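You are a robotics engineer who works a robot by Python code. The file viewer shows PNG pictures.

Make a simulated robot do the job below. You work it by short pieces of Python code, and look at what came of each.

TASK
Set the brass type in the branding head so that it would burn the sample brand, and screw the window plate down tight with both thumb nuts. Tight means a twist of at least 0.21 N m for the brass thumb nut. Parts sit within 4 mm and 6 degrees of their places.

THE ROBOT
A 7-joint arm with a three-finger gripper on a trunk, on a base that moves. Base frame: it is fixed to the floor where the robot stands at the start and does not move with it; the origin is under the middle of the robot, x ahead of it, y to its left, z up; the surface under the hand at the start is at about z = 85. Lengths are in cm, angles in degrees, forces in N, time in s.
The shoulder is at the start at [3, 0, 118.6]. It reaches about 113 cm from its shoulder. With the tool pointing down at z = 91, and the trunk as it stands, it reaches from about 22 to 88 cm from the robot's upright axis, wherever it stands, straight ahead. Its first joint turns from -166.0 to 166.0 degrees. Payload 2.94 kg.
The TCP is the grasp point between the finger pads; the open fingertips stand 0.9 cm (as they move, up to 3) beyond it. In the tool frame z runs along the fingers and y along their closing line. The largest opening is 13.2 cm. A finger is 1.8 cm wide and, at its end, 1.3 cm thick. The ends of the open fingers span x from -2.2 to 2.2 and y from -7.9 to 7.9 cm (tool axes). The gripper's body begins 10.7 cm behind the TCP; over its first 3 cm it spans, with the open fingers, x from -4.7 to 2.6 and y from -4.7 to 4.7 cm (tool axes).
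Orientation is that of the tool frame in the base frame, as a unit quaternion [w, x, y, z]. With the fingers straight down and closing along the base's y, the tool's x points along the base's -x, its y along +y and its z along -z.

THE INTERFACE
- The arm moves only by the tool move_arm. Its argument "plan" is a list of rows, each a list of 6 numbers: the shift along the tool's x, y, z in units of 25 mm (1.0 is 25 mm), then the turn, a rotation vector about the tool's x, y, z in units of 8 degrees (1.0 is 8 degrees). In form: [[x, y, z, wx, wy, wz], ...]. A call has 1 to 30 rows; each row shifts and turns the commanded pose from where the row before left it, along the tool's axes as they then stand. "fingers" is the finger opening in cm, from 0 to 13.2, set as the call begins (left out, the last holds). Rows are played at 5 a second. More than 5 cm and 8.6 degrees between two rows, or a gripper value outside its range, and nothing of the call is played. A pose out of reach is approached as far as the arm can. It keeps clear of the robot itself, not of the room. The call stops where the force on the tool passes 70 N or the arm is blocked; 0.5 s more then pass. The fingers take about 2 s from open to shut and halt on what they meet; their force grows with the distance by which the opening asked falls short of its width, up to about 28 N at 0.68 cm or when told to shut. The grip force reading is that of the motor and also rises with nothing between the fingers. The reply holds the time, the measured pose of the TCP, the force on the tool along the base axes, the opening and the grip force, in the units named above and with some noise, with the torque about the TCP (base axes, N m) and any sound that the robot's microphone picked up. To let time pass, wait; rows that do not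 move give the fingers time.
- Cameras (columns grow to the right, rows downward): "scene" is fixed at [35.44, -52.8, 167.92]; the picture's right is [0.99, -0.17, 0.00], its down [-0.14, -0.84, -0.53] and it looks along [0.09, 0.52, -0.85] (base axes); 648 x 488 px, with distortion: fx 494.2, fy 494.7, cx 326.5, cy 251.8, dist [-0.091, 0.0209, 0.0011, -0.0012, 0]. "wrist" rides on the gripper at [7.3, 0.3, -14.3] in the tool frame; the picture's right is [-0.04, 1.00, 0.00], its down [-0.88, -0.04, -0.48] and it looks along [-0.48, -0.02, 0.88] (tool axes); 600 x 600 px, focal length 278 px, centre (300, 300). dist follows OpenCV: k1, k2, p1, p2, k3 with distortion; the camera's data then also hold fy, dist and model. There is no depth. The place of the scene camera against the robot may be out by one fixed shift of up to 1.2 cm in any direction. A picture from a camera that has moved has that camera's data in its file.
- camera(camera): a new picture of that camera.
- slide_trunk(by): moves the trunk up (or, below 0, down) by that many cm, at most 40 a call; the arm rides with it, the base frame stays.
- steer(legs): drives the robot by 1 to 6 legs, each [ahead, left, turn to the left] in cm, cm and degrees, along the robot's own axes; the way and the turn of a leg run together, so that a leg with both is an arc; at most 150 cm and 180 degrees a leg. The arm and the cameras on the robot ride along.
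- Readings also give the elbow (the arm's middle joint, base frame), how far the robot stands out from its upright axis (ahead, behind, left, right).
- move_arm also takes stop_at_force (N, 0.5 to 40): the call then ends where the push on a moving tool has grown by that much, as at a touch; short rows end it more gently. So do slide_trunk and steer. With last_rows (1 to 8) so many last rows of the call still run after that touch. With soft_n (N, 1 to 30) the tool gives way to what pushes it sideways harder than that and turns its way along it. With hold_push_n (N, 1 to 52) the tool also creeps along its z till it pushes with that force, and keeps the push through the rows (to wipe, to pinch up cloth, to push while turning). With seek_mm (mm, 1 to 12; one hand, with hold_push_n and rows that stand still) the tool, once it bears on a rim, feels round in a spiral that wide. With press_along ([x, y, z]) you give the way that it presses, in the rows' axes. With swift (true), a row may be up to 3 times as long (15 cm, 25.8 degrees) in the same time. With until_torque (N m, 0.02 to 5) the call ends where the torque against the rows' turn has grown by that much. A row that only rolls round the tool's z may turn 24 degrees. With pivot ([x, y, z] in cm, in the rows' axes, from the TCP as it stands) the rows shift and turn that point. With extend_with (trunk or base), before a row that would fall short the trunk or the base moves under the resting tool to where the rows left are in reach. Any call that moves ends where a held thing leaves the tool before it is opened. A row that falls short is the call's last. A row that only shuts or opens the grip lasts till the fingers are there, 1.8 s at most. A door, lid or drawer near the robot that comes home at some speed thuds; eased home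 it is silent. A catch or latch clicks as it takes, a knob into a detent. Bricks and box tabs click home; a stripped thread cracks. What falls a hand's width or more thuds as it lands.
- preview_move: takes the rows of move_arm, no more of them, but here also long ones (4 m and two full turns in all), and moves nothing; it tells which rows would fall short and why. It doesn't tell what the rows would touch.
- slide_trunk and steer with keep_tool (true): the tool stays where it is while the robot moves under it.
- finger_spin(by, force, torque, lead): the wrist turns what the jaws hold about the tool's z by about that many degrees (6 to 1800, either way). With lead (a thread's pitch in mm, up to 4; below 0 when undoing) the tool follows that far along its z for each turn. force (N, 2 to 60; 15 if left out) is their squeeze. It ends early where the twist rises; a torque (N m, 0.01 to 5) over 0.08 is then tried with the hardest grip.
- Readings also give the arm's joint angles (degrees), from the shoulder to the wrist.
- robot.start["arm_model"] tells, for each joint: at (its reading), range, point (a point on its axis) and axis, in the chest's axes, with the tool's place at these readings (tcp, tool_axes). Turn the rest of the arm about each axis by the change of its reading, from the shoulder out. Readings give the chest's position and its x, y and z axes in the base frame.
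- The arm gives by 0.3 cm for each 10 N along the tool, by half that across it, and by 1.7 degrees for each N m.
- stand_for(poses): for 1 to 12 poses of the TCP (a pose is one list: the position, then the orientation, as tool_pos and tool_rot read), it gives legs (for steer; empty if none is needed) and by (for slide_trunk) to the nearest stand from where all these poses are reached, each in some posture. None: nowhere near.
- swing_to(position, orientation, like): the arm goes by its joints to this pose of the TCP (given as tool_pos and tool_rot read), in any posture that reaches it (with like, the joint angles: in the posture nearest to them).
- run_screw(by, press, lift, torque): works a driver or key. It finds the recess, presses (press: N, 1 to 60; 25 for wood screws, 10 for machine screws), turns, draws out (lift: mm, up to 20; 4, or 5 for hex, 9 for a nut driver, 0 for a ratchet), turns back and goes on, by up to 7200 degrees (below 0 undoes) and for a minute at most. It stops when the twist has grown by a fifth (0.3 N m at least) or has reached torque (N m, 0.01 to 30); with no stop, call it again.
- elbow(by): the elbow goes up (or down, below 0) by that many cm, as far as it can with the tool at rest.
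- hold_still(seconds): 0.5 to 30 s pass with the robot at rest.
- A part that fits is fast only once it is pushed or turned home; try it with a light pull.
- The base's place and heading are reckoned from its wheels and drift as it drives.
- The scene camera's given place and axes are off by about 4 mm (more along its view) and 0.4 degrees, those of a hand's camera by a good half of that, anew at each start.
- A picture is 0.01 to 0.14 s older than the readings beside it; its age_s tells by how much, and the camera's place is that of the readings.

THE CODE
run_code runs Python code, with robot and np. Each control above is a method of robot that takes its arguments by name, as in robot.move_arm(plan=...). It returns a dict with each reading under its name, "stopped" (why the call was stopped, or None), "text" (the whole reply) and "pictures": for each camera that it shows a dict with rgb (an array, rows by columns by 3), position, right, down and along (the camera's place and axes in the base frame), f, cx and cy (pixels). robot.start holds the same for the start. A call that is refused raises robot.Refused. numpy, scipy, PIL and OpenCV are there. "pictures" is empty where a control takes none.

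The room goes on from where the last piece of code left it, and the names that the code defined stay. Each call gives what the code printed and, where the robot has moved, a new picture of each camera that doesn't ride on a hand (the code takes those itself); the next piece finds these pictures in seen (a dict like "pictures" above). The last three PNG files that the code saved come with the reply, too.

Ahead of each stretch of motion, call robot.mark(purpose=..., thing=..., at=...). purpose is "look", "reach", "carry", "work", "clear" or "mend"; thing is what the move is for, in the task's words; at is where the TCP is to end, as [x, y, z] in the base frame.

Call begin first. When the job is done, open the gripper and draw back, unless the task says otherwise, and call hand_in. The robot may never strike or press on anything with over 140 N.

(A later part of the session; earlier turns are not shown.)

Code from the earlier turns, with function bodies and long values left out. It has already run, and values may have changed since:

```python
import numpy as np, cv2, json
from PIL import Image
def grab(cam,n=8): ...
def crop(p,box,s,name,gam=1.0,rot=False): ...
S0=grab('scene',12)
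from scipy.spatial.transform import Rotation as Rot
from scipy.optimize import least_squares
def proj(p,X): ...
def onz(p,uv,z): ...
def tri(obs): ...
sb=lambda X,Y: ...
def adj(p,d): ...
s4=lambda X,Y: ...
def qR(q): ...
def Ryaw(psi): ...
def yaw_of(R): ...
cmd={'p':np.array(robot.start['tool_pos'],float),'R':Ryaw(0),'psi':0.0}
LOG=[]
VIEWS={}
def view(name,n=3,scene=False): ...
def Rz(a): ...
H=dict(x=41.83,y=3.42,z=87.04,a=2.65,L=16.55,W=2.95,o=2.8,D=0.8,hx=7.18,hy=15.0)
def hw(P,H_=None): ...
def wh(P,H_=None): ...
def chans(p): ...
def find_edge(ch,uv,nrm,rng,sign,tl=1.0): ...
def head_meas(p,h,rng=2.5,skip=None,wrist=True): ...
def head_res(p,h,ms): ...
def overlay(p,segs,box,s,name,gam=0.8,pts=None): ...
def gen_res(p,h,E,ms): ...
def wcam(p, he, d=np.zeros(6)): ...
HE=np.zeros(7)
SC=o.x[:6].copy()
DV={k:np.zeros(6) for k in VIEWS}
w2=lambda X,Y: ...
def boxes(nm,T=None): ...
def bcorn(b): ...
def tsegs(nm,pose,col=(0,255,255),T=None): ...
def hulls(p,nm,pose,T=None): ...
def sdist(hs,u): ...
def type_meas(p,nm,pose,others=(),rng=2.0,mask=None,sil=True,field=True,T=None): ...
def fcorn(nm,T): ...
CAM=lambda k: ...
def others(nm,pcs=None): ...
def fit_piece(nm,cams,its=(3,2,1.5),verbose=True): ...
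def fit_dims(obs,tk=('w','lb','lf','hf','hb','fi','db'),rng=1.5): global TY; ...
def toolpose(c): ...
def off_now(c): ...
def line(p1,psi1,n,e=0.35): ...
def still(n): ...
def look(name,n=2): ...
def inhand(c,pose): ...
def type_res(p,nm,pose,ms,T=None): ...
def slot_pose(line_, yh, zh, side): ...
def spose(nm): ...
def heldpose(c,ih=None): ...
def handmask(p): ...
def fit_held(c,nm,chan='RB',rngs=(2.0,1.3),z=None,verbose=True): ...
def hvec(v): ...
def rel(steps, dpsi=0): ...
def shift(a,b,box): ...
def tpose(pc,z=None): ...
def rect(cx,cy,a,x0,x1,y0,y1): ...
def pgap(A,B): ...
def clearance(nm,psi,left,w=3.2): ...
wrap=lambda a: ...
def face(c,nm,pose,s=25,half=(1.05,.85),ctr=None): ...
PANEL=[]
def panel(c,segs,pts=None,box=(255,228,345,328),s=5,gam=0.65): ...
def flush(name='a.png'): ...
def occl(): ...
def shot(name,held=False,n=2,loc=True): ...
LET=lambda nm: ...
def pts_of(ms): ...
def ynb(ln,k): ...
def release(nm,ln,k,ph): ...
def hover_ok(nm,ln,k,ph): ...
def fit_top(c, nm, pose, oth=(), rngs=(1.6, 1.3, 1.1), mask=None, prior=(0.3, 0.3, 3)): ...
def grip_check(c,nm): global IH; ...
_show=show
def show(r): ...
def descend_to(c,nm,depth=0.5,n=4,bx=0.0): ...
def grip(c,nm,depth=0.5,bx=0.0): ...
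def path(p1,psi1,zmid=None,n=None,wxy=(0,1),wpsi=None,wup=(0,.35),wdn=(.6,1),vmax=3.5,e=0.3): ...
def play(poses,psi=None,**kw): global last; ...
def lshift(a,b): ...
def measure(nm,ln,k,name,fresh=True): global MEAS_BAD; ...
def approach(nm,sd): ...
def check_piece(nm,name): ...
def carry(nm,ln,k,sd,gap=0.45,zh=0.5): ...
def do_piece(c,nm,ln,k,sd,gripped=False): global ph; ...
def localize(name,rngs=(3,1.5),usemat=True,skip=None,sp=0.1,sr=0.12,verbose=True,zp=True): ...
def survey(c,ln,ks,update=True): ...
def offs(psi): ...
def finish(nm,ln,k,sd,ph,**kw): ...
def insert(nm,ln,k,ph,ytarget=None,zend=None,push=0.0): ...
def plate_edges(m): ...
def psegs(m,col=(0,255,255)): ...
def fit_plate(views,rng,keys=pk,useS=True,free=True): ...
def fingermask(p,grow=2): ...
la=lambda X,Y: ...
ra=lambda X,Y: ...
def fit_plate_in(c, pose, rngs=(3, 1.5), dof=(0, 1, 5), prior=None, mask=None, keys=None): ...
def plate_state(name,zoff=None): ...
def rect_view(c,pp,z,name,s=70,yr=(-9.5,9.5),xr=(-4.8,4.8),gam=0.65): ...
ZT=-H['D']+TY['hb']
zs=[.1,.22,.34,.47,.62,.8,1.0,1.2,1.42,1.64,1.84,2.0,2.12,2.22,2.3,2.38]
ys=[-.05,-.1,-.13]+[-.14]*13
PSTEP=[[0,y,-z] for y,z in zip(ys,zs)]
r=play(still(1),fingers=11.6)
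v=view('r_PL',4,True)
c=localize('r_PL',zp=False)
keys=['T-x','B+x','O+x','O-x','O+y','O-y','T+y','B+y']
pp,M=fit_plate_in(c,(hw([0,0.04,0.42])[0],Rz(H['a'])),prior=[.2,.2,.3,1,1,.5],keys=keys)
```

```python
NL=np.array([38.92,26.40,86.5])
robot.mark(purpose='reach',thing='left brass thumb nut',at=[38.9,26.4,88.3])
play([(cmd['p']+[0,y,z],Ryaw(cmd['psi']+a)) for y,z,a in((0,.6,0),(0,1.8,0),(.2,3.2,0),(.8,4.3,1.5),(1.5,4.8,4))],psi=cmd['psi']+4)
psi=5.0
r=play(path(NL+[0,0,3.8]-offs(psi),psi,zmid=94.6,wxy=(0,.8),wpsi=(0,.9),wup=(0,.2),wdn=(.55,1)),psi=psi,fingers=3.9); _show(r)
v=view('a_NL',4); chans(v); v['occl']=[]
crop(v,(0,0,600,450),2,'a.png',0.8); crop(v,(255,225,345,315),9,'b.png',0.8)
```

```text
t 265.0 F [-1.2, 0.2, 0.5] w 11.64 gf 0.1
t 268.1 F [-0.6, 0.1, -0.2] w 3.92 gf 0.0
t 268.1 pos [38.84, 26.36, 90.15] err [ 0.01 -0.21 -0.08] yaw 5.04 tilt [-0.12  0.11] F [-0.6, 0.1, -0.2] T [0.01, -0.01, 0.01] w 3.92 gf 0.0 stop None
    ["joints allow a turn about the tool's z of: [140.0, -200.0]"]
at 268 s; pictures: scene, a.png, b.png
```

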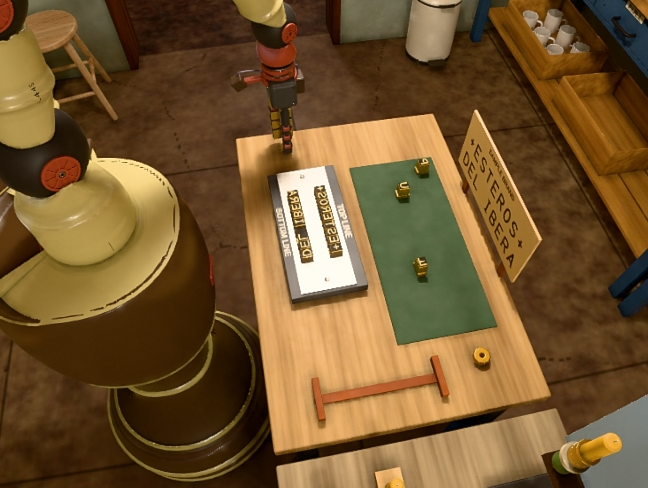

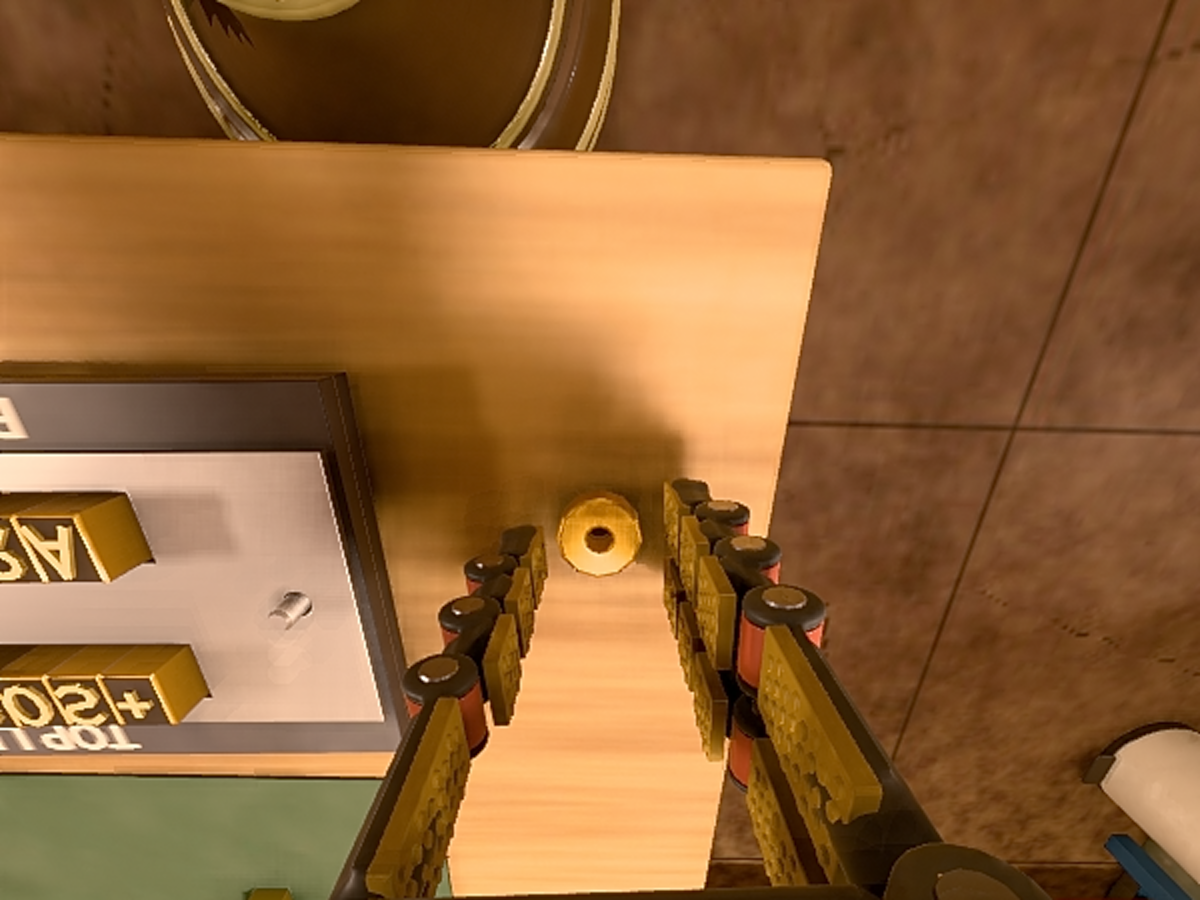

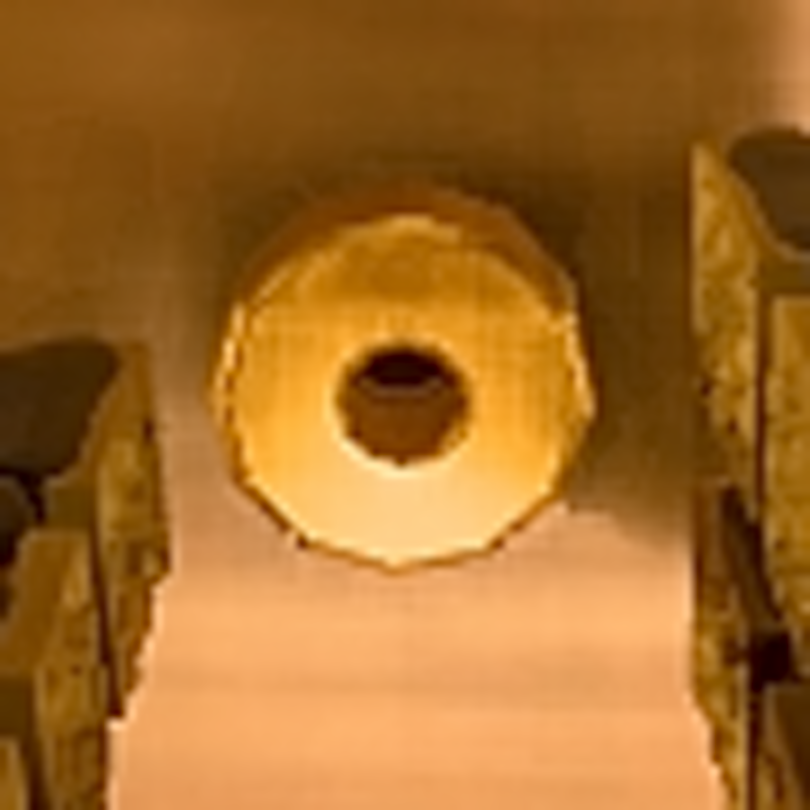

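```python
def hulls_skip(c):
    C=np.array([[sx*5.25,sy*14.65,z] for sx in(-1,1) for sy in(-1,1) for z in(0,.45)]); hs=[cv2.convexHull(proj(c,hw(C)).astype(np.float32))] if ((hw(C)-c['position'])@c['along']).min()>1 else []
    return hs
def nloc(name,held=False):
    p=VIEWS[name]; chans(p); p['occl']=occl(); p['held']=held
    p['skip']=lambda uv,P,k:np.full(len(uv),k[0]!='O')
    return localize(name,rngs=(2.5,1.5))
c=nloc('a_NL'); tp,tR=toolpose(c)
hm=head_meas(c,H,1.5,skip=VIEWS['a_NL']['skip']); print([(e[0],len(x),round(float(np.median(x)),2)) for e,x in zip(hm,head_res(c,H,hm))])
nb=lambda X,Y:np.array([255+X/9,225+Y/9])
X,e=tri([(c,nb(404,404)),(CAM('start'),np.array([490.5,61])),(adj(S0,SC),sb(246,97))]); print('nut',X,e,'in tool',tR.T@(X-tp))
for z in(86.4,86.55): print(z,[np.round(tR.T@(onz(c,nb(*u),z)[0]-tp),2) for u in((404,404),(208,392),(595,405),(400,573),(410,215))])
print('bottom front',[np.round(tR.T@(onz(c,nb(412,183),z)[0]-tp),2) for z in(85.1,85.25)])
cp=CAM('a_PL'); n2=lambda X,Y:np.array([235+X/9,335+Y/9])
X2,e=tri([(cp,n2(833,940)),(CAM('a_R2'),np.array([455,352])/2.5),(CAM('a_A'),np.array([364,712])/2.5)]); print('nut r',X2,e)
print('table corner',tri([(c,np.array([831,160])/2),(adj(S0,SC),s4(63,197))]))
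print('stud',wh(tri([(c,np.array([280,619])/2),(CAM('q1a'),np.array([507,373])/2)])[0]))
```

```text
a_NL true-cmd [ 0.058 -0.13   0.039] yaw -0.09 tilt [ 0.1  -0.04] n 127 mad 0.26
[('O+x', 45, -0.2), ('O-x', 25, 0.0), ('O+y', 27, 0.0)]
nut [38.92815206 26.32939462 86.49540645] [array([0.23, 0.14]), array([-0.33,  0.01]), array([-0.03, -0.07])] in tool [-0.0284746  -0.10853938  3.77351909]
86.4 [array([-0.06, -0.13,  3.87]), array([ 0.11, -1.64,  3.87]), array([-0.13,  1.36,  3.87]), array([-1.52, -0.22,  3.87]), array([ 1.46, -0.01,  3.87])]
86.55 [array([ 0.01, -0.12,  3.72]), array([ 0.17, -1.63,  3.72]), array([-0.07,  1.35,  3.72]), array([-1.45, -0.22,  3.72]), array([ 1.51, -0.01,  3.72])]
bottom front [array([1.3 , 0.  , 5.17]), array([1.35, 0.  , 5.02])]
nut r [ 66.65390676 -27.81238355  86.55262512] [array([-0.46, -0.1 ]), array([1.09, 0.93]), array([-0.13,  0.73])]
table corner (array([27.81835109, 32.3894344 , 84.81417193]), [array([-0.01,  0.02]), array([-0., -0.])])
stud [[-0.03350294 12.53853891  1.36720154]]
at 268 s; pictures: none, as the robot has not moved
```

```python
d=tR@np.array([0.0,-0.15,1.93])
play(line(cmd['p']+d,cmd['psi']+10.4,5))
r=play(still(2),fingers=2.45); _show(r)
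v=view('g_NL',4); c=nloc('g_NL',True); tp,tR=toolpose(c)
def nut_fit(c,zt,ctr,R):
    # circle fit of the hole's dark edge on the plane of the nut's top, in tool axes
    tp,tR=toolpose(c); ch=chans(c)['L']; x=np.array([ctr[0],ctr[1],R]); a=np.radians(np.arange(0,360,12))
    ring=lambda x,dr=0:proj(c,np.c_[x[0]+(x[2]+dr)*np.cos(a),x[1]+(x[2]+dr)*np.sin(a),np.full(len(a),zt)]@tR.T+tp)
    for rng in(4,2.5,1.5):
        uv=ring(x); n=ring(x,.01)-uv; n/=np.linalg.norm(n,axis=1,keepdims=True); m,g,ok=find_edge(ch,uv,n,rng,1,0.5); ok&=g>12
        s=least_squares(lambda x:((ring(x)-m)*n).sum(1)[ok]/0.3,x,loss='soft_l1'); x=s.x
    print('nut hole in tool',np.round(x,3),'n',ok.sum(),'mad %.2f'%(np.median(abs(s.fun))*.3)); return x,m[ok]
ZN=(tR.T@(np.array([38.93,26.33,86.52])-tp))[2]; print('top at tool z',ZN)
xn,M=nut_fit(c,ZN,(0,0.03),0.5)
overlay(c,[],(255,235,345,325),8,'a.png',0.8,pts=M)
```

```text
t 269.6 F [0.0, 0.0, 0.1] w 3.92 gf 0.0
t 270.9 F [0.6, -0.7, 1.9] w 2.86 gf 16.6
t 270.9 pos [38.84, 26.17, 88.22] err [-0.   -0.25 -0.08] yaw 15.63 tilt [0.21 0.14] F [0.6, -0.7, 1.9] T [-0.02, -0.03, 0.0] w 2.86 gf 16.6 stop None
    ['mean force: [0.52, -0.3, 1.35]', "joints allow a turn about the tool's z of: [150.0, -190.0]"]
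g_NL true-cmd [ 0.105 -0.175  0.076] yaw -0.02 tilt [ 0.45 -0.13] n 120 mad 0.33
top at tool z 1.8561578186355965
nut hole in tool [0.045 0.057 0.523] n 29 mad 0.23
at 271 s; pictures: scene, a.png
```

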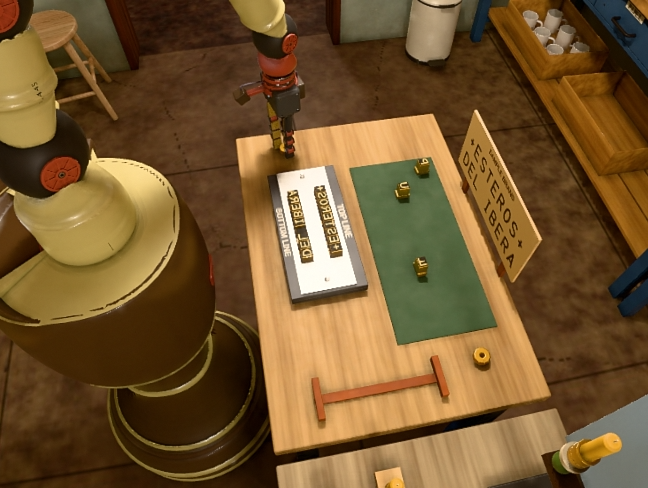

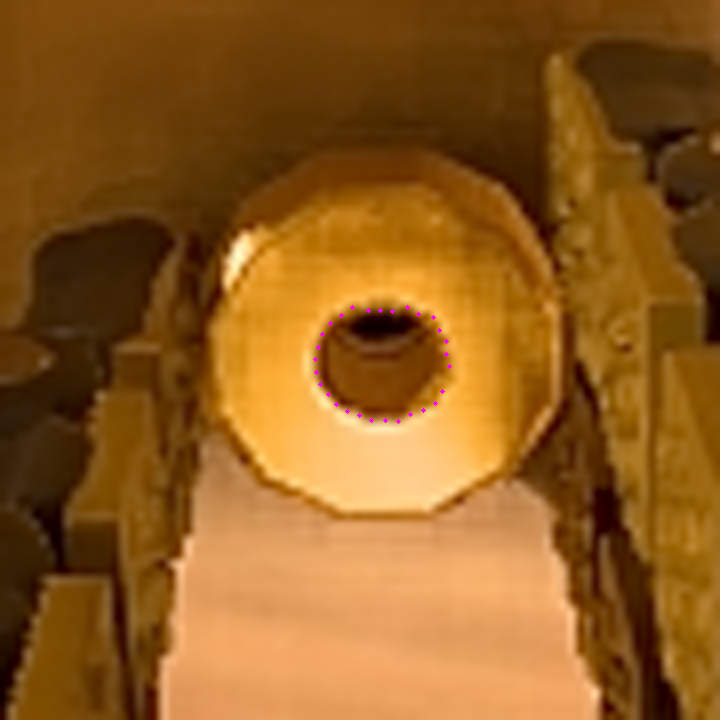

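```python
NIH=np.array([xn[0],xn[1],ZN+1.38])   # middle of the nut's underside, tool axes
ST={'l':np.array([-0.015,12.57,1.55]),'r':np.array([-0.01,-12.58,1.55])}
psi=cmd['psi']; P=hw(ST['l']+[0,0,0.6])[0]-Ryaw(psi)@NIH
robot.mark(purpose='carry',thing='left brass thumb nut',at=list(map(float,P-[0,0,0.6])))
r=play(path(P-np.array([0.09,-0.18,0.04]),psi,zmid=93.6,wxy=(.25,.88),wup=(0,.48),wdn=(.7,1),vmax=2.2),psi=psi); _show(r)
view('h_NL',4); c=nloc('h_NL',True); tp,tR=toolpose(c)
hm=head_meas(c,H,1.5,skip=VIEWS['h_NL']['skip']); print([(e[0],len(x),round(float(np.median(x)),2)) for e,x in zip(hm,head_res(c,H,hm))])
xn2,M=nut_fit(c,ZN,xn[:2],0.52)
print('nut underside in head coords',np.round(wh(tp+tR@NIH)[0],3))
def circ(ctr,r,col): 
    a=np.radians(np.arange(0,361,30)); P=np.array(ctr)+np.c_[r*np.cos(a),r*np.sin(a),0*a]; return [(P[i],P[i+1],col) for i in range(12)]
overlay(c,circ(hw(ST['l'])[0],.35,(0,255,255))+circ(hw([0,12.6,.42])[0],.5,(0,255,0)),(255,215,345,325),7,'a.png',0.8,pts=M)
sv=grab('scene',4); sv=adj(sv,SC); overlay(sv,circ(hw(ST['l'])[0],.35,(0,255,255))+circ(tp+tR@NIH,1.5,(255,0,255)),(275,135,330,190),13,'b.png',0.8)
```

```text
t 273.5 F [-0.1, -0.5, -0.2] w 2.86 gf 16.3
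t 273.5 pos [41.11, 15.85, 92.68] err [-0.14 -0.16  0.02] yaw 15.63 tilt [0.1  0.13] F [-0.1, -0.5, -0.2] T [0.01, -0.01, 0.01] w 2.86 gf 16.3 stop None
    ["joints allow a turn about the tool's z of: [160.0, -180.0]"]
h_NL true-cmd [ 0.045 -0.238  0.059] yaw 0.14 tilt [0.03 0.05] n 136 mad 0.25
[('O+x', 56, -0.2), ('O+y', 22, 0.0)]
nut hole in tool [0.057 0.057 0.52 ] n 29 mad 0.18
nut underside in head coords [-0.061 12.517  2.169]
at 274 s; pictures: scene, a.png, b.png
```

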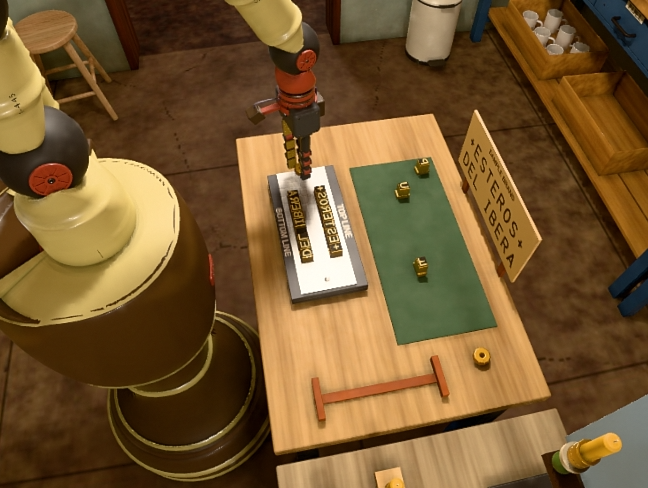

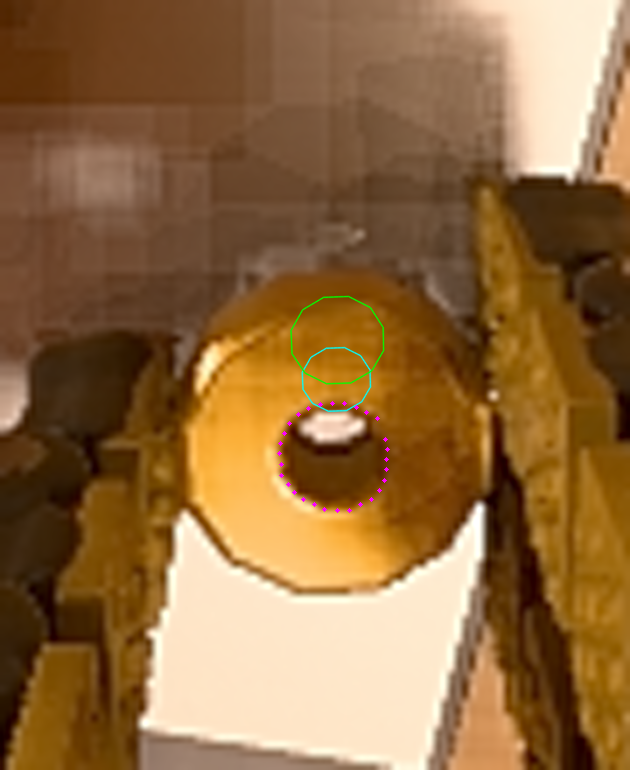

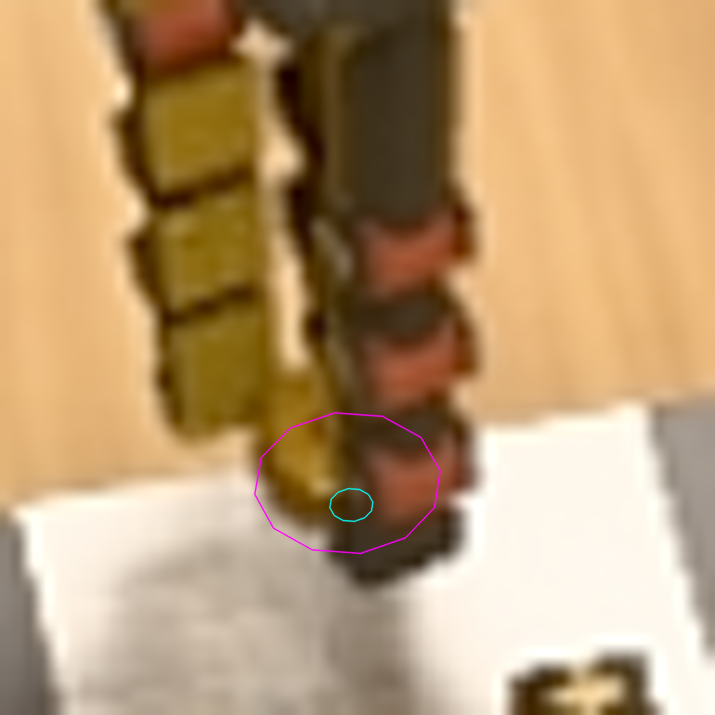

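```python
pc=cmd['p'].copy()
zs=[.12,.3,.45,.56,.66,.76,.86,.96,1.06,1.16,1.26,1.36]
r=play(rel([[.05*min(1,(i+1)/2),.07*min(1,(i+1)/2),-z] for i,z in enumerate(zs)]),stop_at_force=3.5); _show(r)
view('i_NL',4); VIEWS['i_NL']['cmd']['p'][2]-=5; c=nloc('i_NL',True); tp,tR=toolpose(c)
xn2,M=nut_fit(c,ZN,xn[:2],0.52)
print('nut underside in head coords',np.round(wh(tp+tR@NIH)[0],3))
overlay(c,circ(hw(ST['l'])[0],.35,(0,255,255)),(255,215,345,325),7,'a.png',0.8)
```

```text
t 276.2 pos [41.27, 15.85, 91.49] err [-0.02 -0.23  0.19] yaw 15.51 tilt [0.11 0.02] F [1.3, -1.5, -2.3] T [-0.08, -0.01, -0.02] w 2.86 gf 15.6 stop stopped in row 11: the force on the tool changed by as much as was asked; the commanded pose now lies on the row's line, as far along as the tool got
    ["joints allow a turn about the tool's z of: [160.0, -180.0]", "stopped in row 11: the force on the tool changed by as much as was asked; the commanded pose now lies on the row's line, as far along as the tool got"]
t 276.2 pos [41.27, 15.85, 91.49] err [-0.02 -0.23  0.19] yaw 15.51 tilt [0.11 0.02] F [1.3, -1.5, -2.3] T [-0.08, -0.01, -0.02] w 2.86 gf 15.6 stop stopped in row 11: the force on the tool changed by as much as was asked; the commanded pose now lies on the row's line, as far along as the tool got
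    ["joints allow a turn about the tool's z of: [160.0, -180.0]", "stopped in row 11: the force on the tool changed by as much as was asked; the commanded pose now lies on the row's line, as far along as the tool got"]
i_NL true-cmd [-0.018 -0.251  5.291] yaw 0.01 tilt [ 0.32 -0.12] n 129 mad 0.14
nut hole in tool [0.063 0.041 0.506] n 30 mad 0.20
nut underside in head coords [-0.058 12.567  1.041]
at 276 s; pictures: scene, a.png
```

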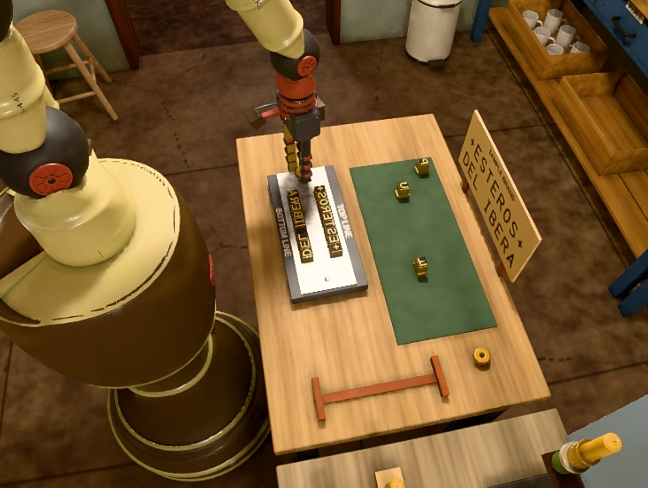

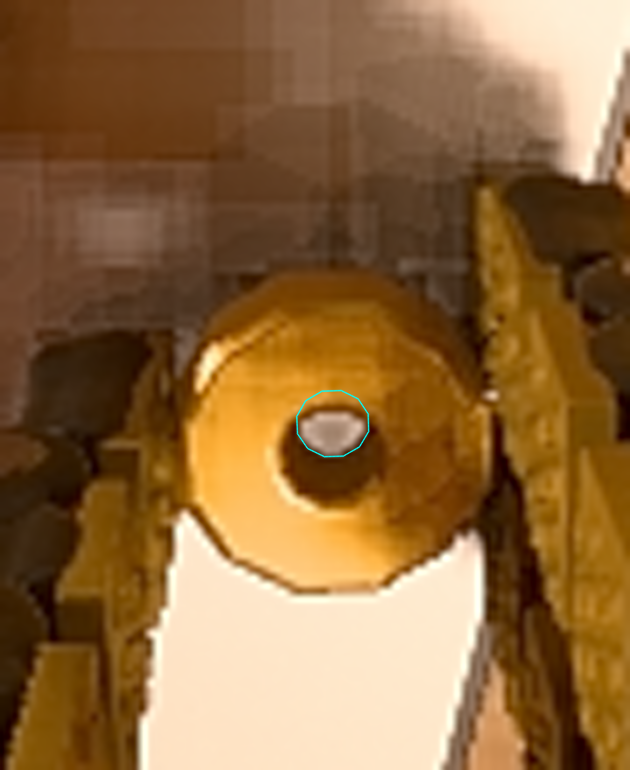

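```python
robot.mark(purpose='work',thing='left brass thumb nut',at=[41.27,15.87,90.9])
def spin(**kw):
    global last
    r=robot.finger_spin(**kw); last=r; LOG.append({k:v for k,v in r.items() if k!='pictures'})
    cmd['p']=np.array(r['tool_pos'])-[-0.02,-0.23,-0.06]; cmd['psi']=yaw_of(qR(r['tool_rot'])); cmd['R']=Ryaw(cmd['psi']); _show(r); print('joints',r['joint angles']); return r
r=spin(by=360,force=15,torque=0.3,lead=1.5)
view('s1_NL',4,True); c=nloc('s1_NL',True)
crop(c,(235,205,365,335),6,'a.png',0.8); crop(VIEWS['s1_NL']['scene'],(275,140,330,195),12,'b.png',0.8)
```

```text
t 301.9 pos [41.22, 15.96, 91.21] err [-0.02 -0.23 -0.06] yaw 15.63 tilt [-0.21 -0.14] F [-0.5, 0.6, 0.2] T [0.0, 0.02, 0.01] w 4.38 gf 0.1 stop None
    ['mean force: [0.1, -0.28, -0.35]', 'fingers rolled: 360.0', 'strokes: 4']
joints [-22.5, 2.7, 42.4, 110.0, -0.2, 25.0, 7.0]
s1_NL true-cmd [ 0.063 -0.327  0.116] yaw -0.05 tilt [ 0.04 -0.27] n 136 mad 0.14
at 302 s; pictures: scene, a.png, b.png
```

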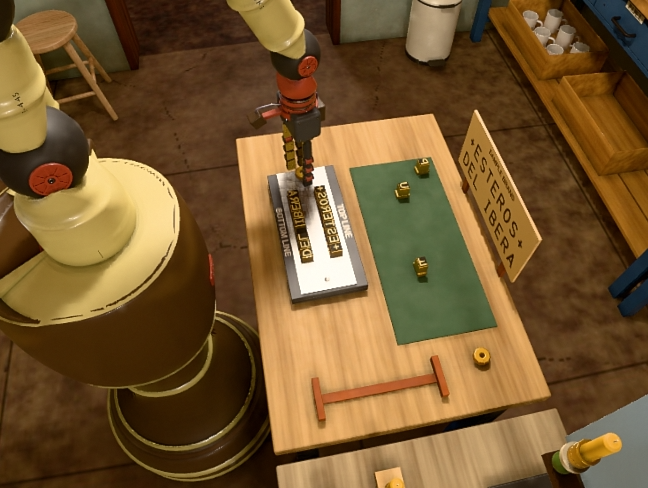

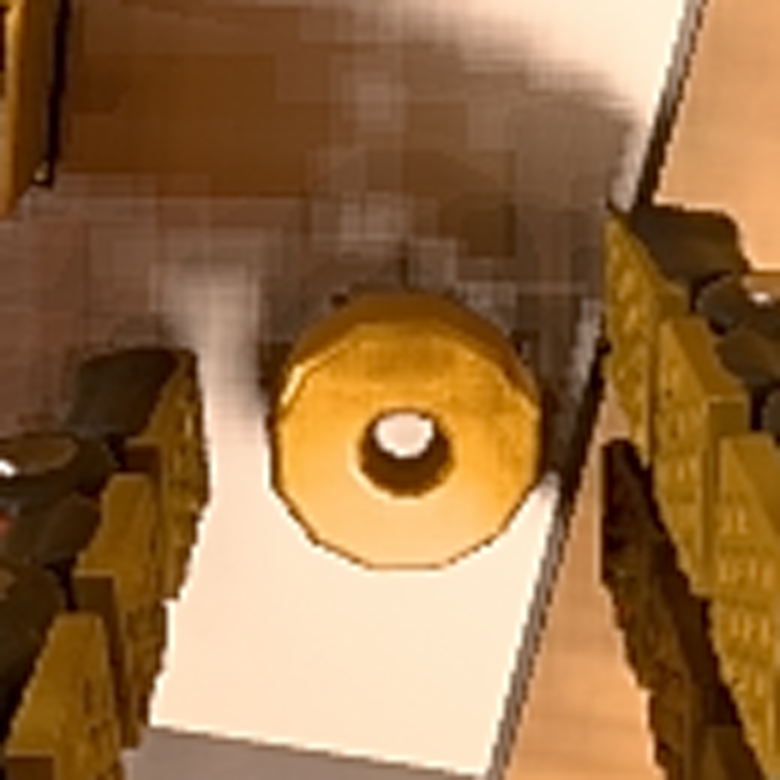

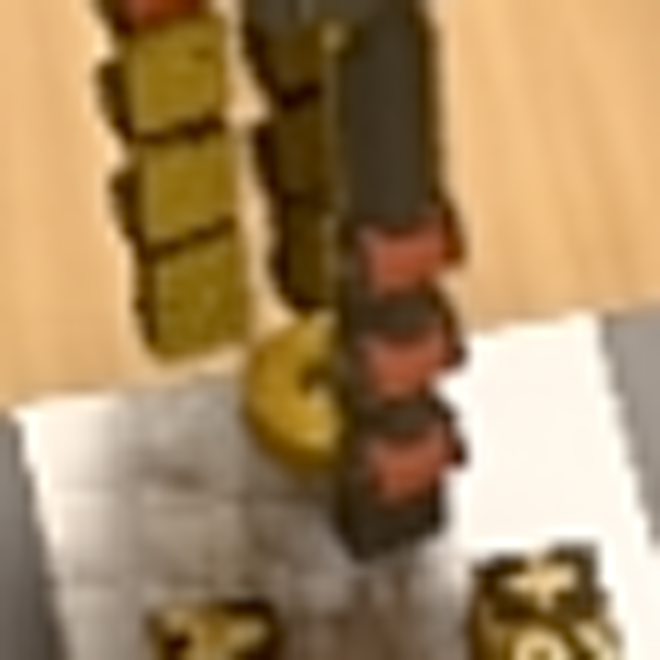

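```python
r=spin(by=1260,force=15,torque=0.3,lead=2.0); print(r['text'])
view('s2_NL',4,True); c=nloc('s2_NL',True)
crop(c,(235,205,365,335),6,'a.png',0.8); crop(VIEWS['s2_NL']['scene'],(275,140,330,195),12,'b.png',0.8)
```

```text
t 361.6 pos [41.15, 15.88, 90.78] err [-0.02 -0.23 -0.06] yaw -125.08 tilt [0. 0.] F [0.0, -0.8, -0.2] T [-0.02, 0.02, -0.02] w 4.34 gf 0.1 stop None
    ['mean force: [0.07, -0.19, -0.33]', 'fingers rolled: 1040.0', 'strokes: 7']
joints [-22.5, 3.8, 41.6, 110.7, -0.1, 23.8, 147.7]
time_s: 361.6
tool_pos: [41.15, 15.88, 90.78]
tool_rot: [0.0, 0.887, 0.461, 0.0]
contact_force: [0.0, -0.8, -0.2]
mean force: [0.07, -0.19, -0.33]
ft_torque: [-0.02, 0.02, -0.02]
gripper_width: 4.34
gripper_force: 0.1
joint angles: [-22.5, 3.8, 41.6, 110.7, -0.1, 23.8, 147.7]
elbow: [21.62, 7.96, 154.02]
trunk travel left (down, up): [-25.2, 28.8]
robot x, y, heading: [0.23, -0.23, -0.1]
stands out: [47.9, 27.0, 27.6, 27.0]
chest position: [0.35, 0.19, 118.77]
chest axes: [[1.0, 0.0, -0.0034], [0.0, 1.0, -0.0021], [0.0034, 0.0021, 1.0]]
fingers rolled: 1040.0
strokes: 7
s2_NL true-cmd [ 0.044 -0.187  0.045] yaw -0.12 tilt [ 0.  -0.1] n 229 mad 0.12
at 362 s; pictures: scene, a.png, b.png
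```

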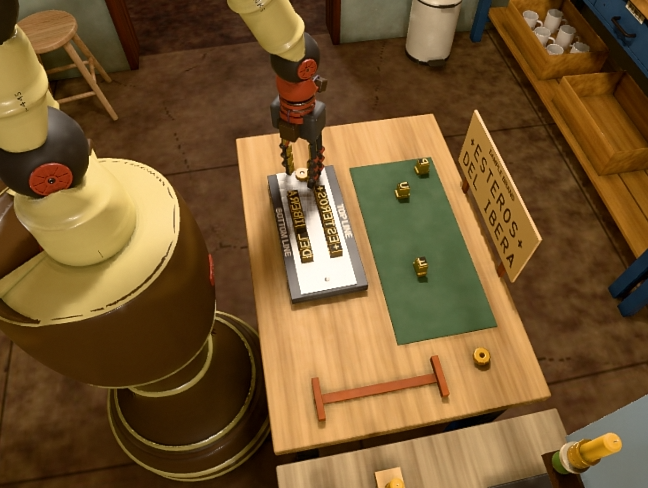

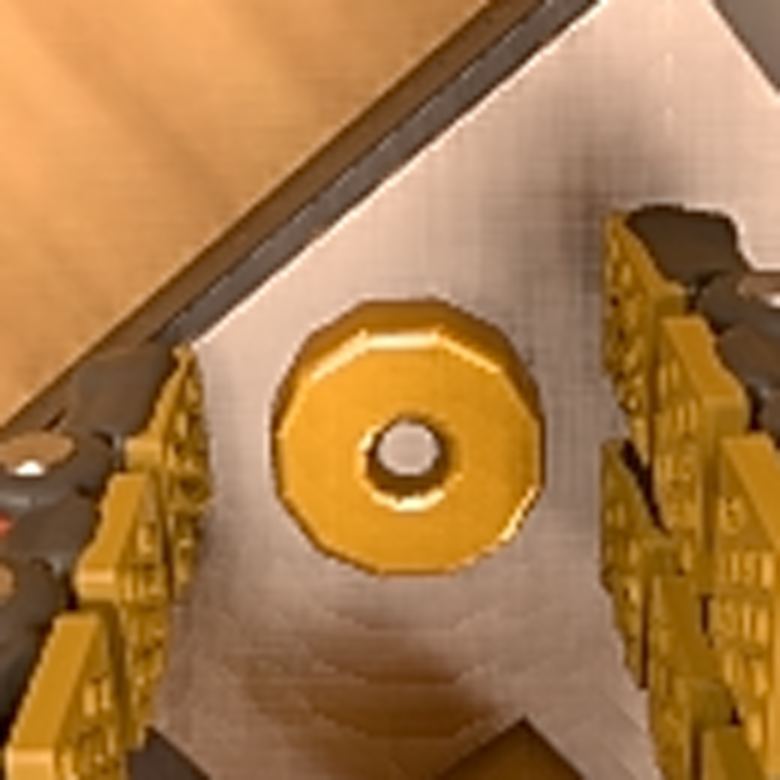

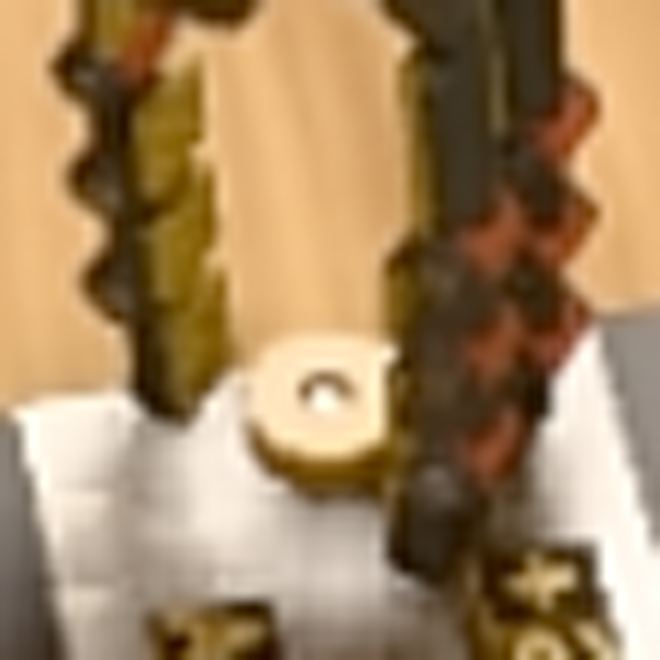

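```python
print({k:v for k,v in r.items() if k not in('text','pictures') and k not in robot.start})
r=spin(by=360,force=15,torque=0.3,lead=1.5); print({k:v for k,v in r.items() if k not in('text','pictures') and k not in robot.start})
view('s3_NL',4,True); c=nloc('s3_NL',True)
crop(c,(235,205,365,335),6,'a.png',0.8)
```

```text
{'mean force': [0.07, -0.19, -0.33], 'fingers rolled': 1040.0, 'strokes': 7}
t 382.6 pos [41.18, 15.86, 90.76] err [-0.02 -0.23 -0.06] yaw 56.46 tilt [-0.31  0.09] F [-0.4, 0.5, 0.5] T [-0.02, -0.01, 0.0] w 4.34 gf 0.0 stop the twist at the wrist rose to the torque asked for
    ['mean force: [0.18, -0.19, -0.3]', 'fingers rolled: 41.0', 'strokes: 2', 'stopped: the twist at the wrist rose to the torque asked for']
joints [-22.3, 4.0, 41.4, 110.6, 0.4, 24.0, -34.5]
{'mean force': [0.18, -0.19, -0.3], 'fingers rolled': 41.0, 'strokes': 2}
s3_NL true-cmd [ 0.154 -0.201  0.054] yaw 0.03 tilt [-0.32 -0.03] n 165 mad 0.23
at 383 s; pictures: scene, a.png
```

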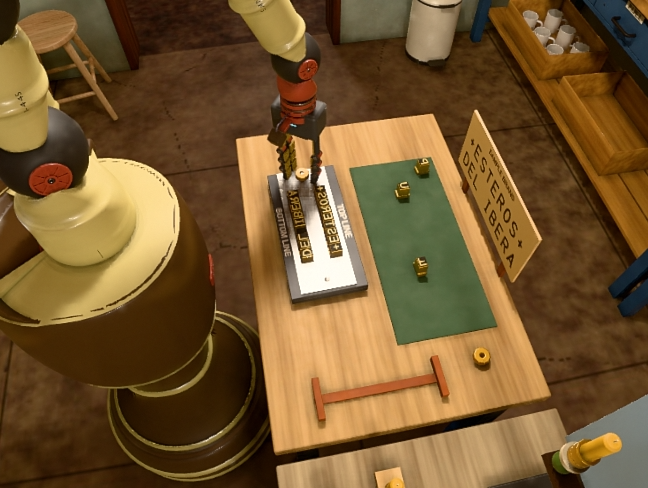

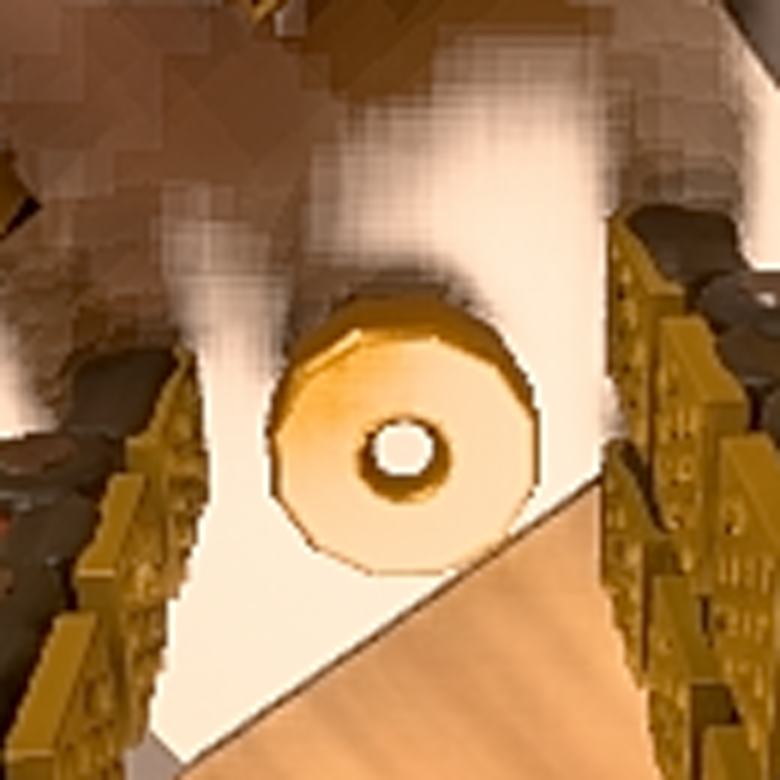

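```python
NR=np.array([66.65,-27.81,86.52]); cr=CAM('a_R2')
V=onz(cr,np.array([[112,340],[157,349],[191,381],[203,430],[190,478],[152,501],[107,495],[72,462],[59,415],[72,368]])/3+[140,0],86.5); ctr=onz(cr,np.array([128,425])/3+[140,0],86.5)[0]
an=np.arctan2(V[:,1]-ctr[1],V[:,0]-ctr[0]); v0=np.degrees(np.angle(np.exp(12j*an).mean()))/12; print('vertex dir',v0,abs(np.exp(12j*an).mean()))
psi=(v0+15+15)%30-15; print(psi)
robot.mark(purpose='reach',thing='right brass thumb nut',at=[66.65,-27.8,88.3])
cmd['p']=np.array(last['tool_pos'])-[-0.02,-0.21,-0.03]
r=play(path(NR+[0,0,3.8]-offs(psi),psi,zmid=95.0,wxy=(.14,.88),wup=(0,.25),wdn=(.7,1),vmax=4.2),psi=psi,fingers=4.0); _show(r)
view('a_NR',4); c=nloc('a_NR'); tp,tR=toolpose(c)
ZN=(tR.T@(NR-tp))[2]; print('top at tool z',ZN); xn,M=nut_fit(c,ZN,(tR.T@(NR-tp))[:2],0.52)
overlay(c,[],(255,225,345,315),8,'a.png',0.7,pts=M)
```

```text
vertex dir -5.691246949986606 0.3933830353531649
9.308753050013394
t 388.6 F [0.0, -0.3, 0.4] w 3.95 gf 0.1
t 388.6 pos [66.42, -27.85, 89.9] err [-0.13 -0.21 -0.35] yaw 9.40 tilt [-0.13  0.22] F [0.0, -0.3, 0.4] T [0.0, -0.01, -0.01] w 3.95 gf 0.1 stop None
    ["joints allow a turn about the tool's z of: [200.0, -140.0]"]
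a_NR true-cmd [-0.046 -0.193  0.053] yaw 0.09 tilt [-0.2   0.07] n 46 mad 0.21
top at tool z 3.7828853668904188
nut hole in tool [-0.148 -0.005  0.47 ] n 30 mad 0.22
at 389 s; pictures: scene, a.png
```

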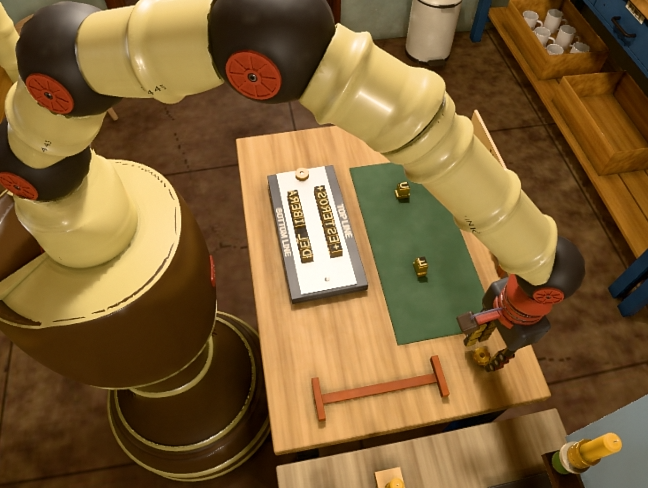

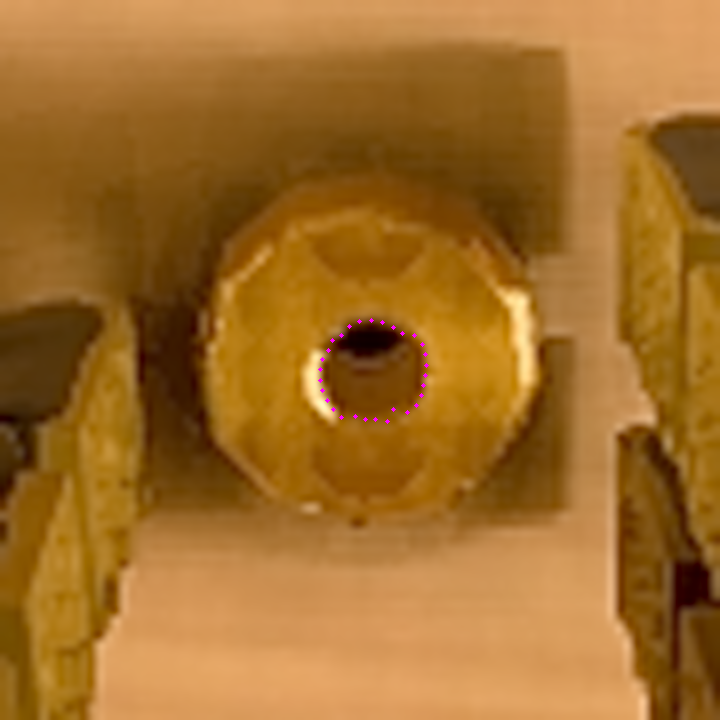

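```python
print('raw cam',toolpose(wcam(VIEWS['a_NR'],HE))[0]-cmd['p'], 'earlier',[(k,round(float(toolpose(wcam(VIEWS[k],HE))[0][2]-VIEWS[k]['tp'][2]),2)) for k in('a_NL','g_NL','h_NL','s3_NL','a_NR')])
c=localize('a_NR',zp=False); tp,tR=toolpose(c)
ZN=(tR.T@(NR-tp))[2]; print('top at tool z',ZN); xn,M=nut_fit(c,ZN,xn[:2],0.5)
# top view in tool axes to read the flats
s=150; Xg,Yg=np.meshgrid(np.arange(2,-2,-1/s),np.arange(-2,2,1/s),indexing='ij')
uv=proj(c,np.c_[Xg.ravel()+xn[0],Yg.ravel()+xn[1],np.full(Xg.size,ZN+0.05)]@tR.T+tp)-.5
im=cv2.remap(c['rgb'].astype(np.float32),uv[:,0].reshape(Xg.shape).astype(np.float32),uv[:,1].reshape(Xg.shape).astype(np.float32),cv2.INTER_CUBIC)
im=(np.clip(im/255,0,1)**.7*255).astype(np.uint8); cv2.circle(im,(300,300),225,(0,255,255),1); Image.fromarray(im).save('a.png')
```

```text
raw cam [-0.15887978 -0.17335498 -0.13734076] earlier [('a_NL', 0.05), ('g_NL', 0.22), ('h_NL', 0.1), ('s3_NL', 0.2), ('a_NR', 0.21)]
a_NR true-cmd [ 0.048 -0.144 -0.11 ] yaw 0.08 tilt [-0.16  0.09] n 46 mad 0.22
top at tool z 3.619534279259428
nut hole in tool [-0.082 -0.004  0.466] n 30 mad 0.23
at 389 s; pictures: a.png
```

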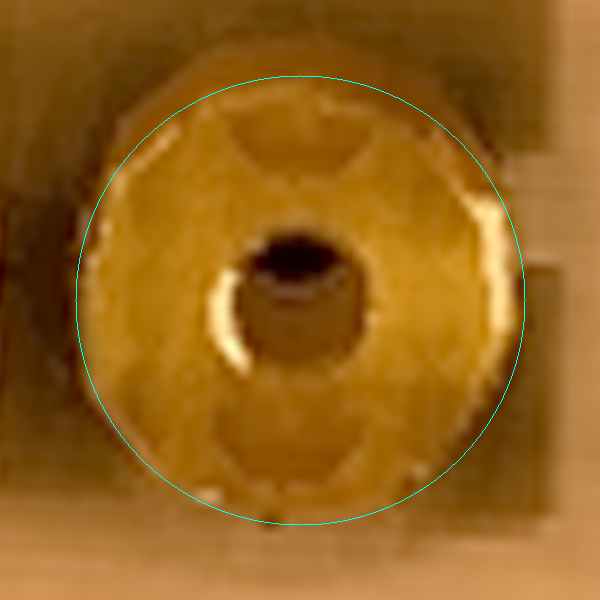

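```python
cmd['p'][2]-=0.16
d=tR@np.array([-0.1,-0.05,3.64-1.82])
play(line(cmd['p']+d,cmd['psi']+8.4,5))
r=play(still(2),fingers=2.45); _show(r)
view('g_NR',4); c=nloc('g_NR',True); tp,tR=toolpose(c)
ZN=(tR.T@(NR-tp))[2]; print('top at tool z',ZN); xn,M=nut_fit(c,ZN,(0.04,0.04),0.5)
PANEL.clear(); panel(c,[],M,box=(255,225,345,325),s=6,gam=.7)
ok=2.75<r['gripper_width']<3.05 and np.hypot(xn[0]-.04,xn[1]-.04)<0.15
if ok:
    NIH=np.array([xn[0],xn[1],ZN+1.38]); psi=cmd['psi']; P=hw(ST['r']+[0,0,0.6])[0]-Ryaw(psi)@NIH
    robot.mark(purpose='carry',thing='right brass thumb nut',at=list(map(float,P-[0,0,1.1])))
    r=play(path(P-np.array([0.09,-0.2,0.04]),psi,zmid=93.8,wxy=(.2,.88),wup=(0,.36),wdn=(.72,1),vmax=3.4),psi=psi); _show(r)
    view('h_NR',4); c=nloc('h_NR',True); tp,tR=toolpose(c)
    hm=head_meas(c,H,1.5,skip=VIEWS['h_NR']['skip']); print([(e[0],len(x),round(float(np.median(x)),2)) for e,x in zip(hm,head_res(c,H,hm))])
    xn2,M=nut_fit(c,ZN,xn[:2],0.52); nq=wh(tp+tR@NIH)[0]
    print('nut underside in head coords',np.round(nq,3))
    panel(c,circ(hw(ST['r'])[0],.35,(0,255,255)),M,box=(255,225,345,325),s=6,gam=.7)
flush()
```

```text
t 390.1 F [-0.9, 0.4, -0.4] w 3.95 gf 0.0
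t 391.5 F [0.0, -0.3, -1.0] w 2.88 gf 15.9
t 391.5 pos [66.66, -27.83, 88.17] err [ 0.   -0.16 -0.1 ] yaw 17.61 tilt [0.04 0.47] F [0.0, -0.3, -1.0] T [0.03, -0.04, 0.02] w 2.88 gf 15.9 stop None
    ['mean force: [-0.14, -0.1, 0.23]', "joints allow a turn about the tool's z of: [210.0, -130.0]"]
g_NR true-cmd [ 0.233 -0.109 -0.029] yaw -0.02 tilt [0.08 0.38] n 57 mad 0.19
top at tool z 1.7196498457610414
nut hole in tool [0.126 0.051 0.483] n 26 mad 0.17
t 396.0 F [0.4, 0.5, -0.7] w 2.88 gf 15.8
t 396.0 pos [42.53, -9.26, 92.52] err [-0.04 -0.21  0.  ] yaw 17.72 tilt [-0.31  0.53] F [0.4, 0.5, -0.7] T [0.01, -0.02, 0.0] w 2.88 gf 15.8 stop None
    ["joints allow a turn about the tool's z of: [200.0, -140.0]"]
h_NR true-cmd [ 0.16  -0.163 -0.092] yaw -0.10 tilt [0.05 0.29] n 161 mad 0.15
[('O+x', 54, 0.0), ('O+y', 10, -0.7), ('O-y', 22, 0.0)]
nut hole in tool [0.176 0.05  0.508] n 23 mad 0.37
nut underside in head coords [  0.066 -12.53    2.018]
at 396 s; pictures: scene, a.png
```

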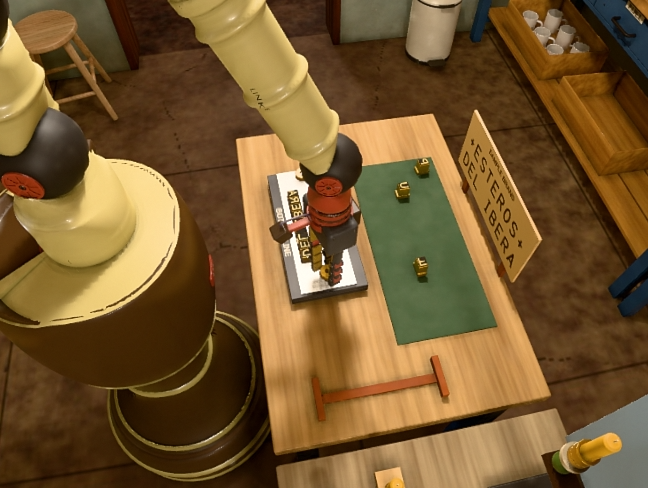

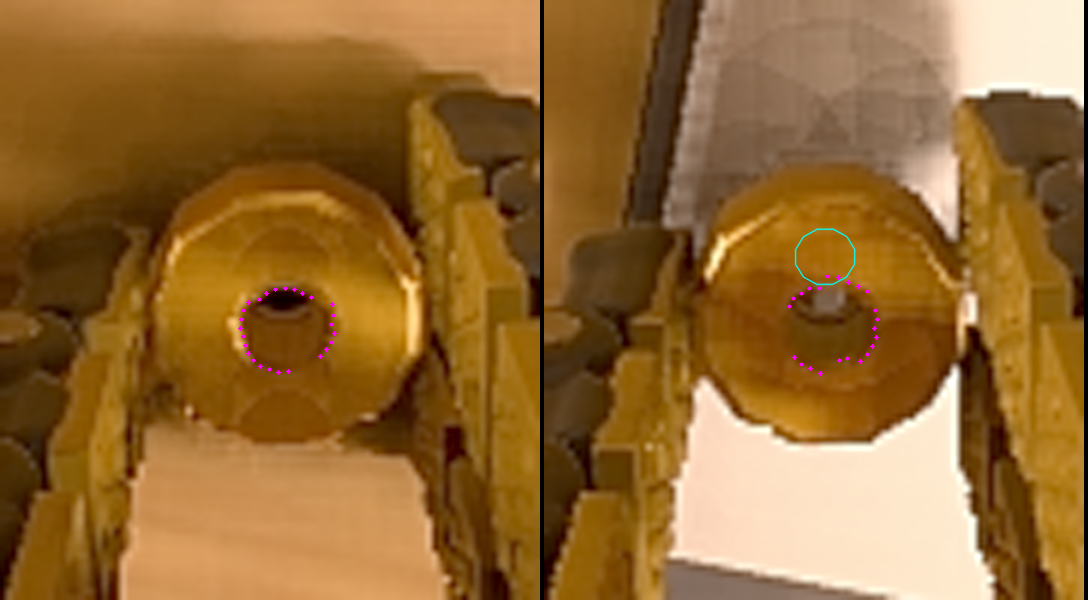

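```python
zs=[.1,.25,.38,.5,.6,.7,.8,.9,1.0,1.1,1.2,1.3]
r=play(rel([[-.07*min(1,(i+1)/2),-.05*min(1,(i+1)/2),-z] for i,z in enumerate(zs)]),stop_at_force=3.5); _show(r)
view('i_NR',4); VIEWS['i_NR']['cmd']['p'][2]-=5; c=nloc('i_NR',True); tp,tR=toolpose(c)
print('nut underside in head coords',np.round(wh(tp+tR@NIH)[0],3),'tool axis',np.round(wh(tp+tR@[0,0.03,2.5])[0],3))
overlay(c,circ(hw(ST['r'])[0],.35,(0,255,255)),(255,215,345,325),7,'a.png',0.7)
```

```text
t 398.8 pos [42.44, -9.34, 91.43] err [-0.06 -0.23  0.21] yaw 17.72 tilt [-0.31  0.53] F [-0.4, 0.9, -0.9] T [-0.01, -0.02, 0.02] w 2.88 gf 15.7 stop stopped in row 12: the force on the tool changed by as much as was asked; the commanded pose now lies on the row's line, as far along as the tool got
    ["joints allow a turn about the tool's z of: [200.0, -140.0]", "stopped in row 12: the force on the tool changed by as much as was asked; the commanded pose now lies on the row's line, as far along as the tool got"]
t 398.8 pos [42.44, -9.34, 91.43] err [-0.06 -0.23  0.21] yaw 17.72 tilt [-0.31  0.53] F [-0.4, 0.9, -0.9] T [-0.01, -0.02, 0.02] w 2.88 gf 15.7 stop stopped in row 12: the force on the tool changed by as much as was asked; the commanded pose now lies on the row's line, as far along as the tool got
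    ["joints allow a turn about the tool's z of: [200.0, -140.0]", "stopped in row 12: the force on the tool changed by as much as was asked; the commanded pose now lies on the row's line, as far along as the tool got"]
i_NR true-cmd [ 0.235 -0.104  5.184] yaw -0.13 tilt [-0.36  0.25] n 152 mad 0.27
nut underside in head coords [  0.051 -12.526   0.995] tool axis [  0.182 -12.517   1.594]
at 399 s; pictures: scene, a.png
```

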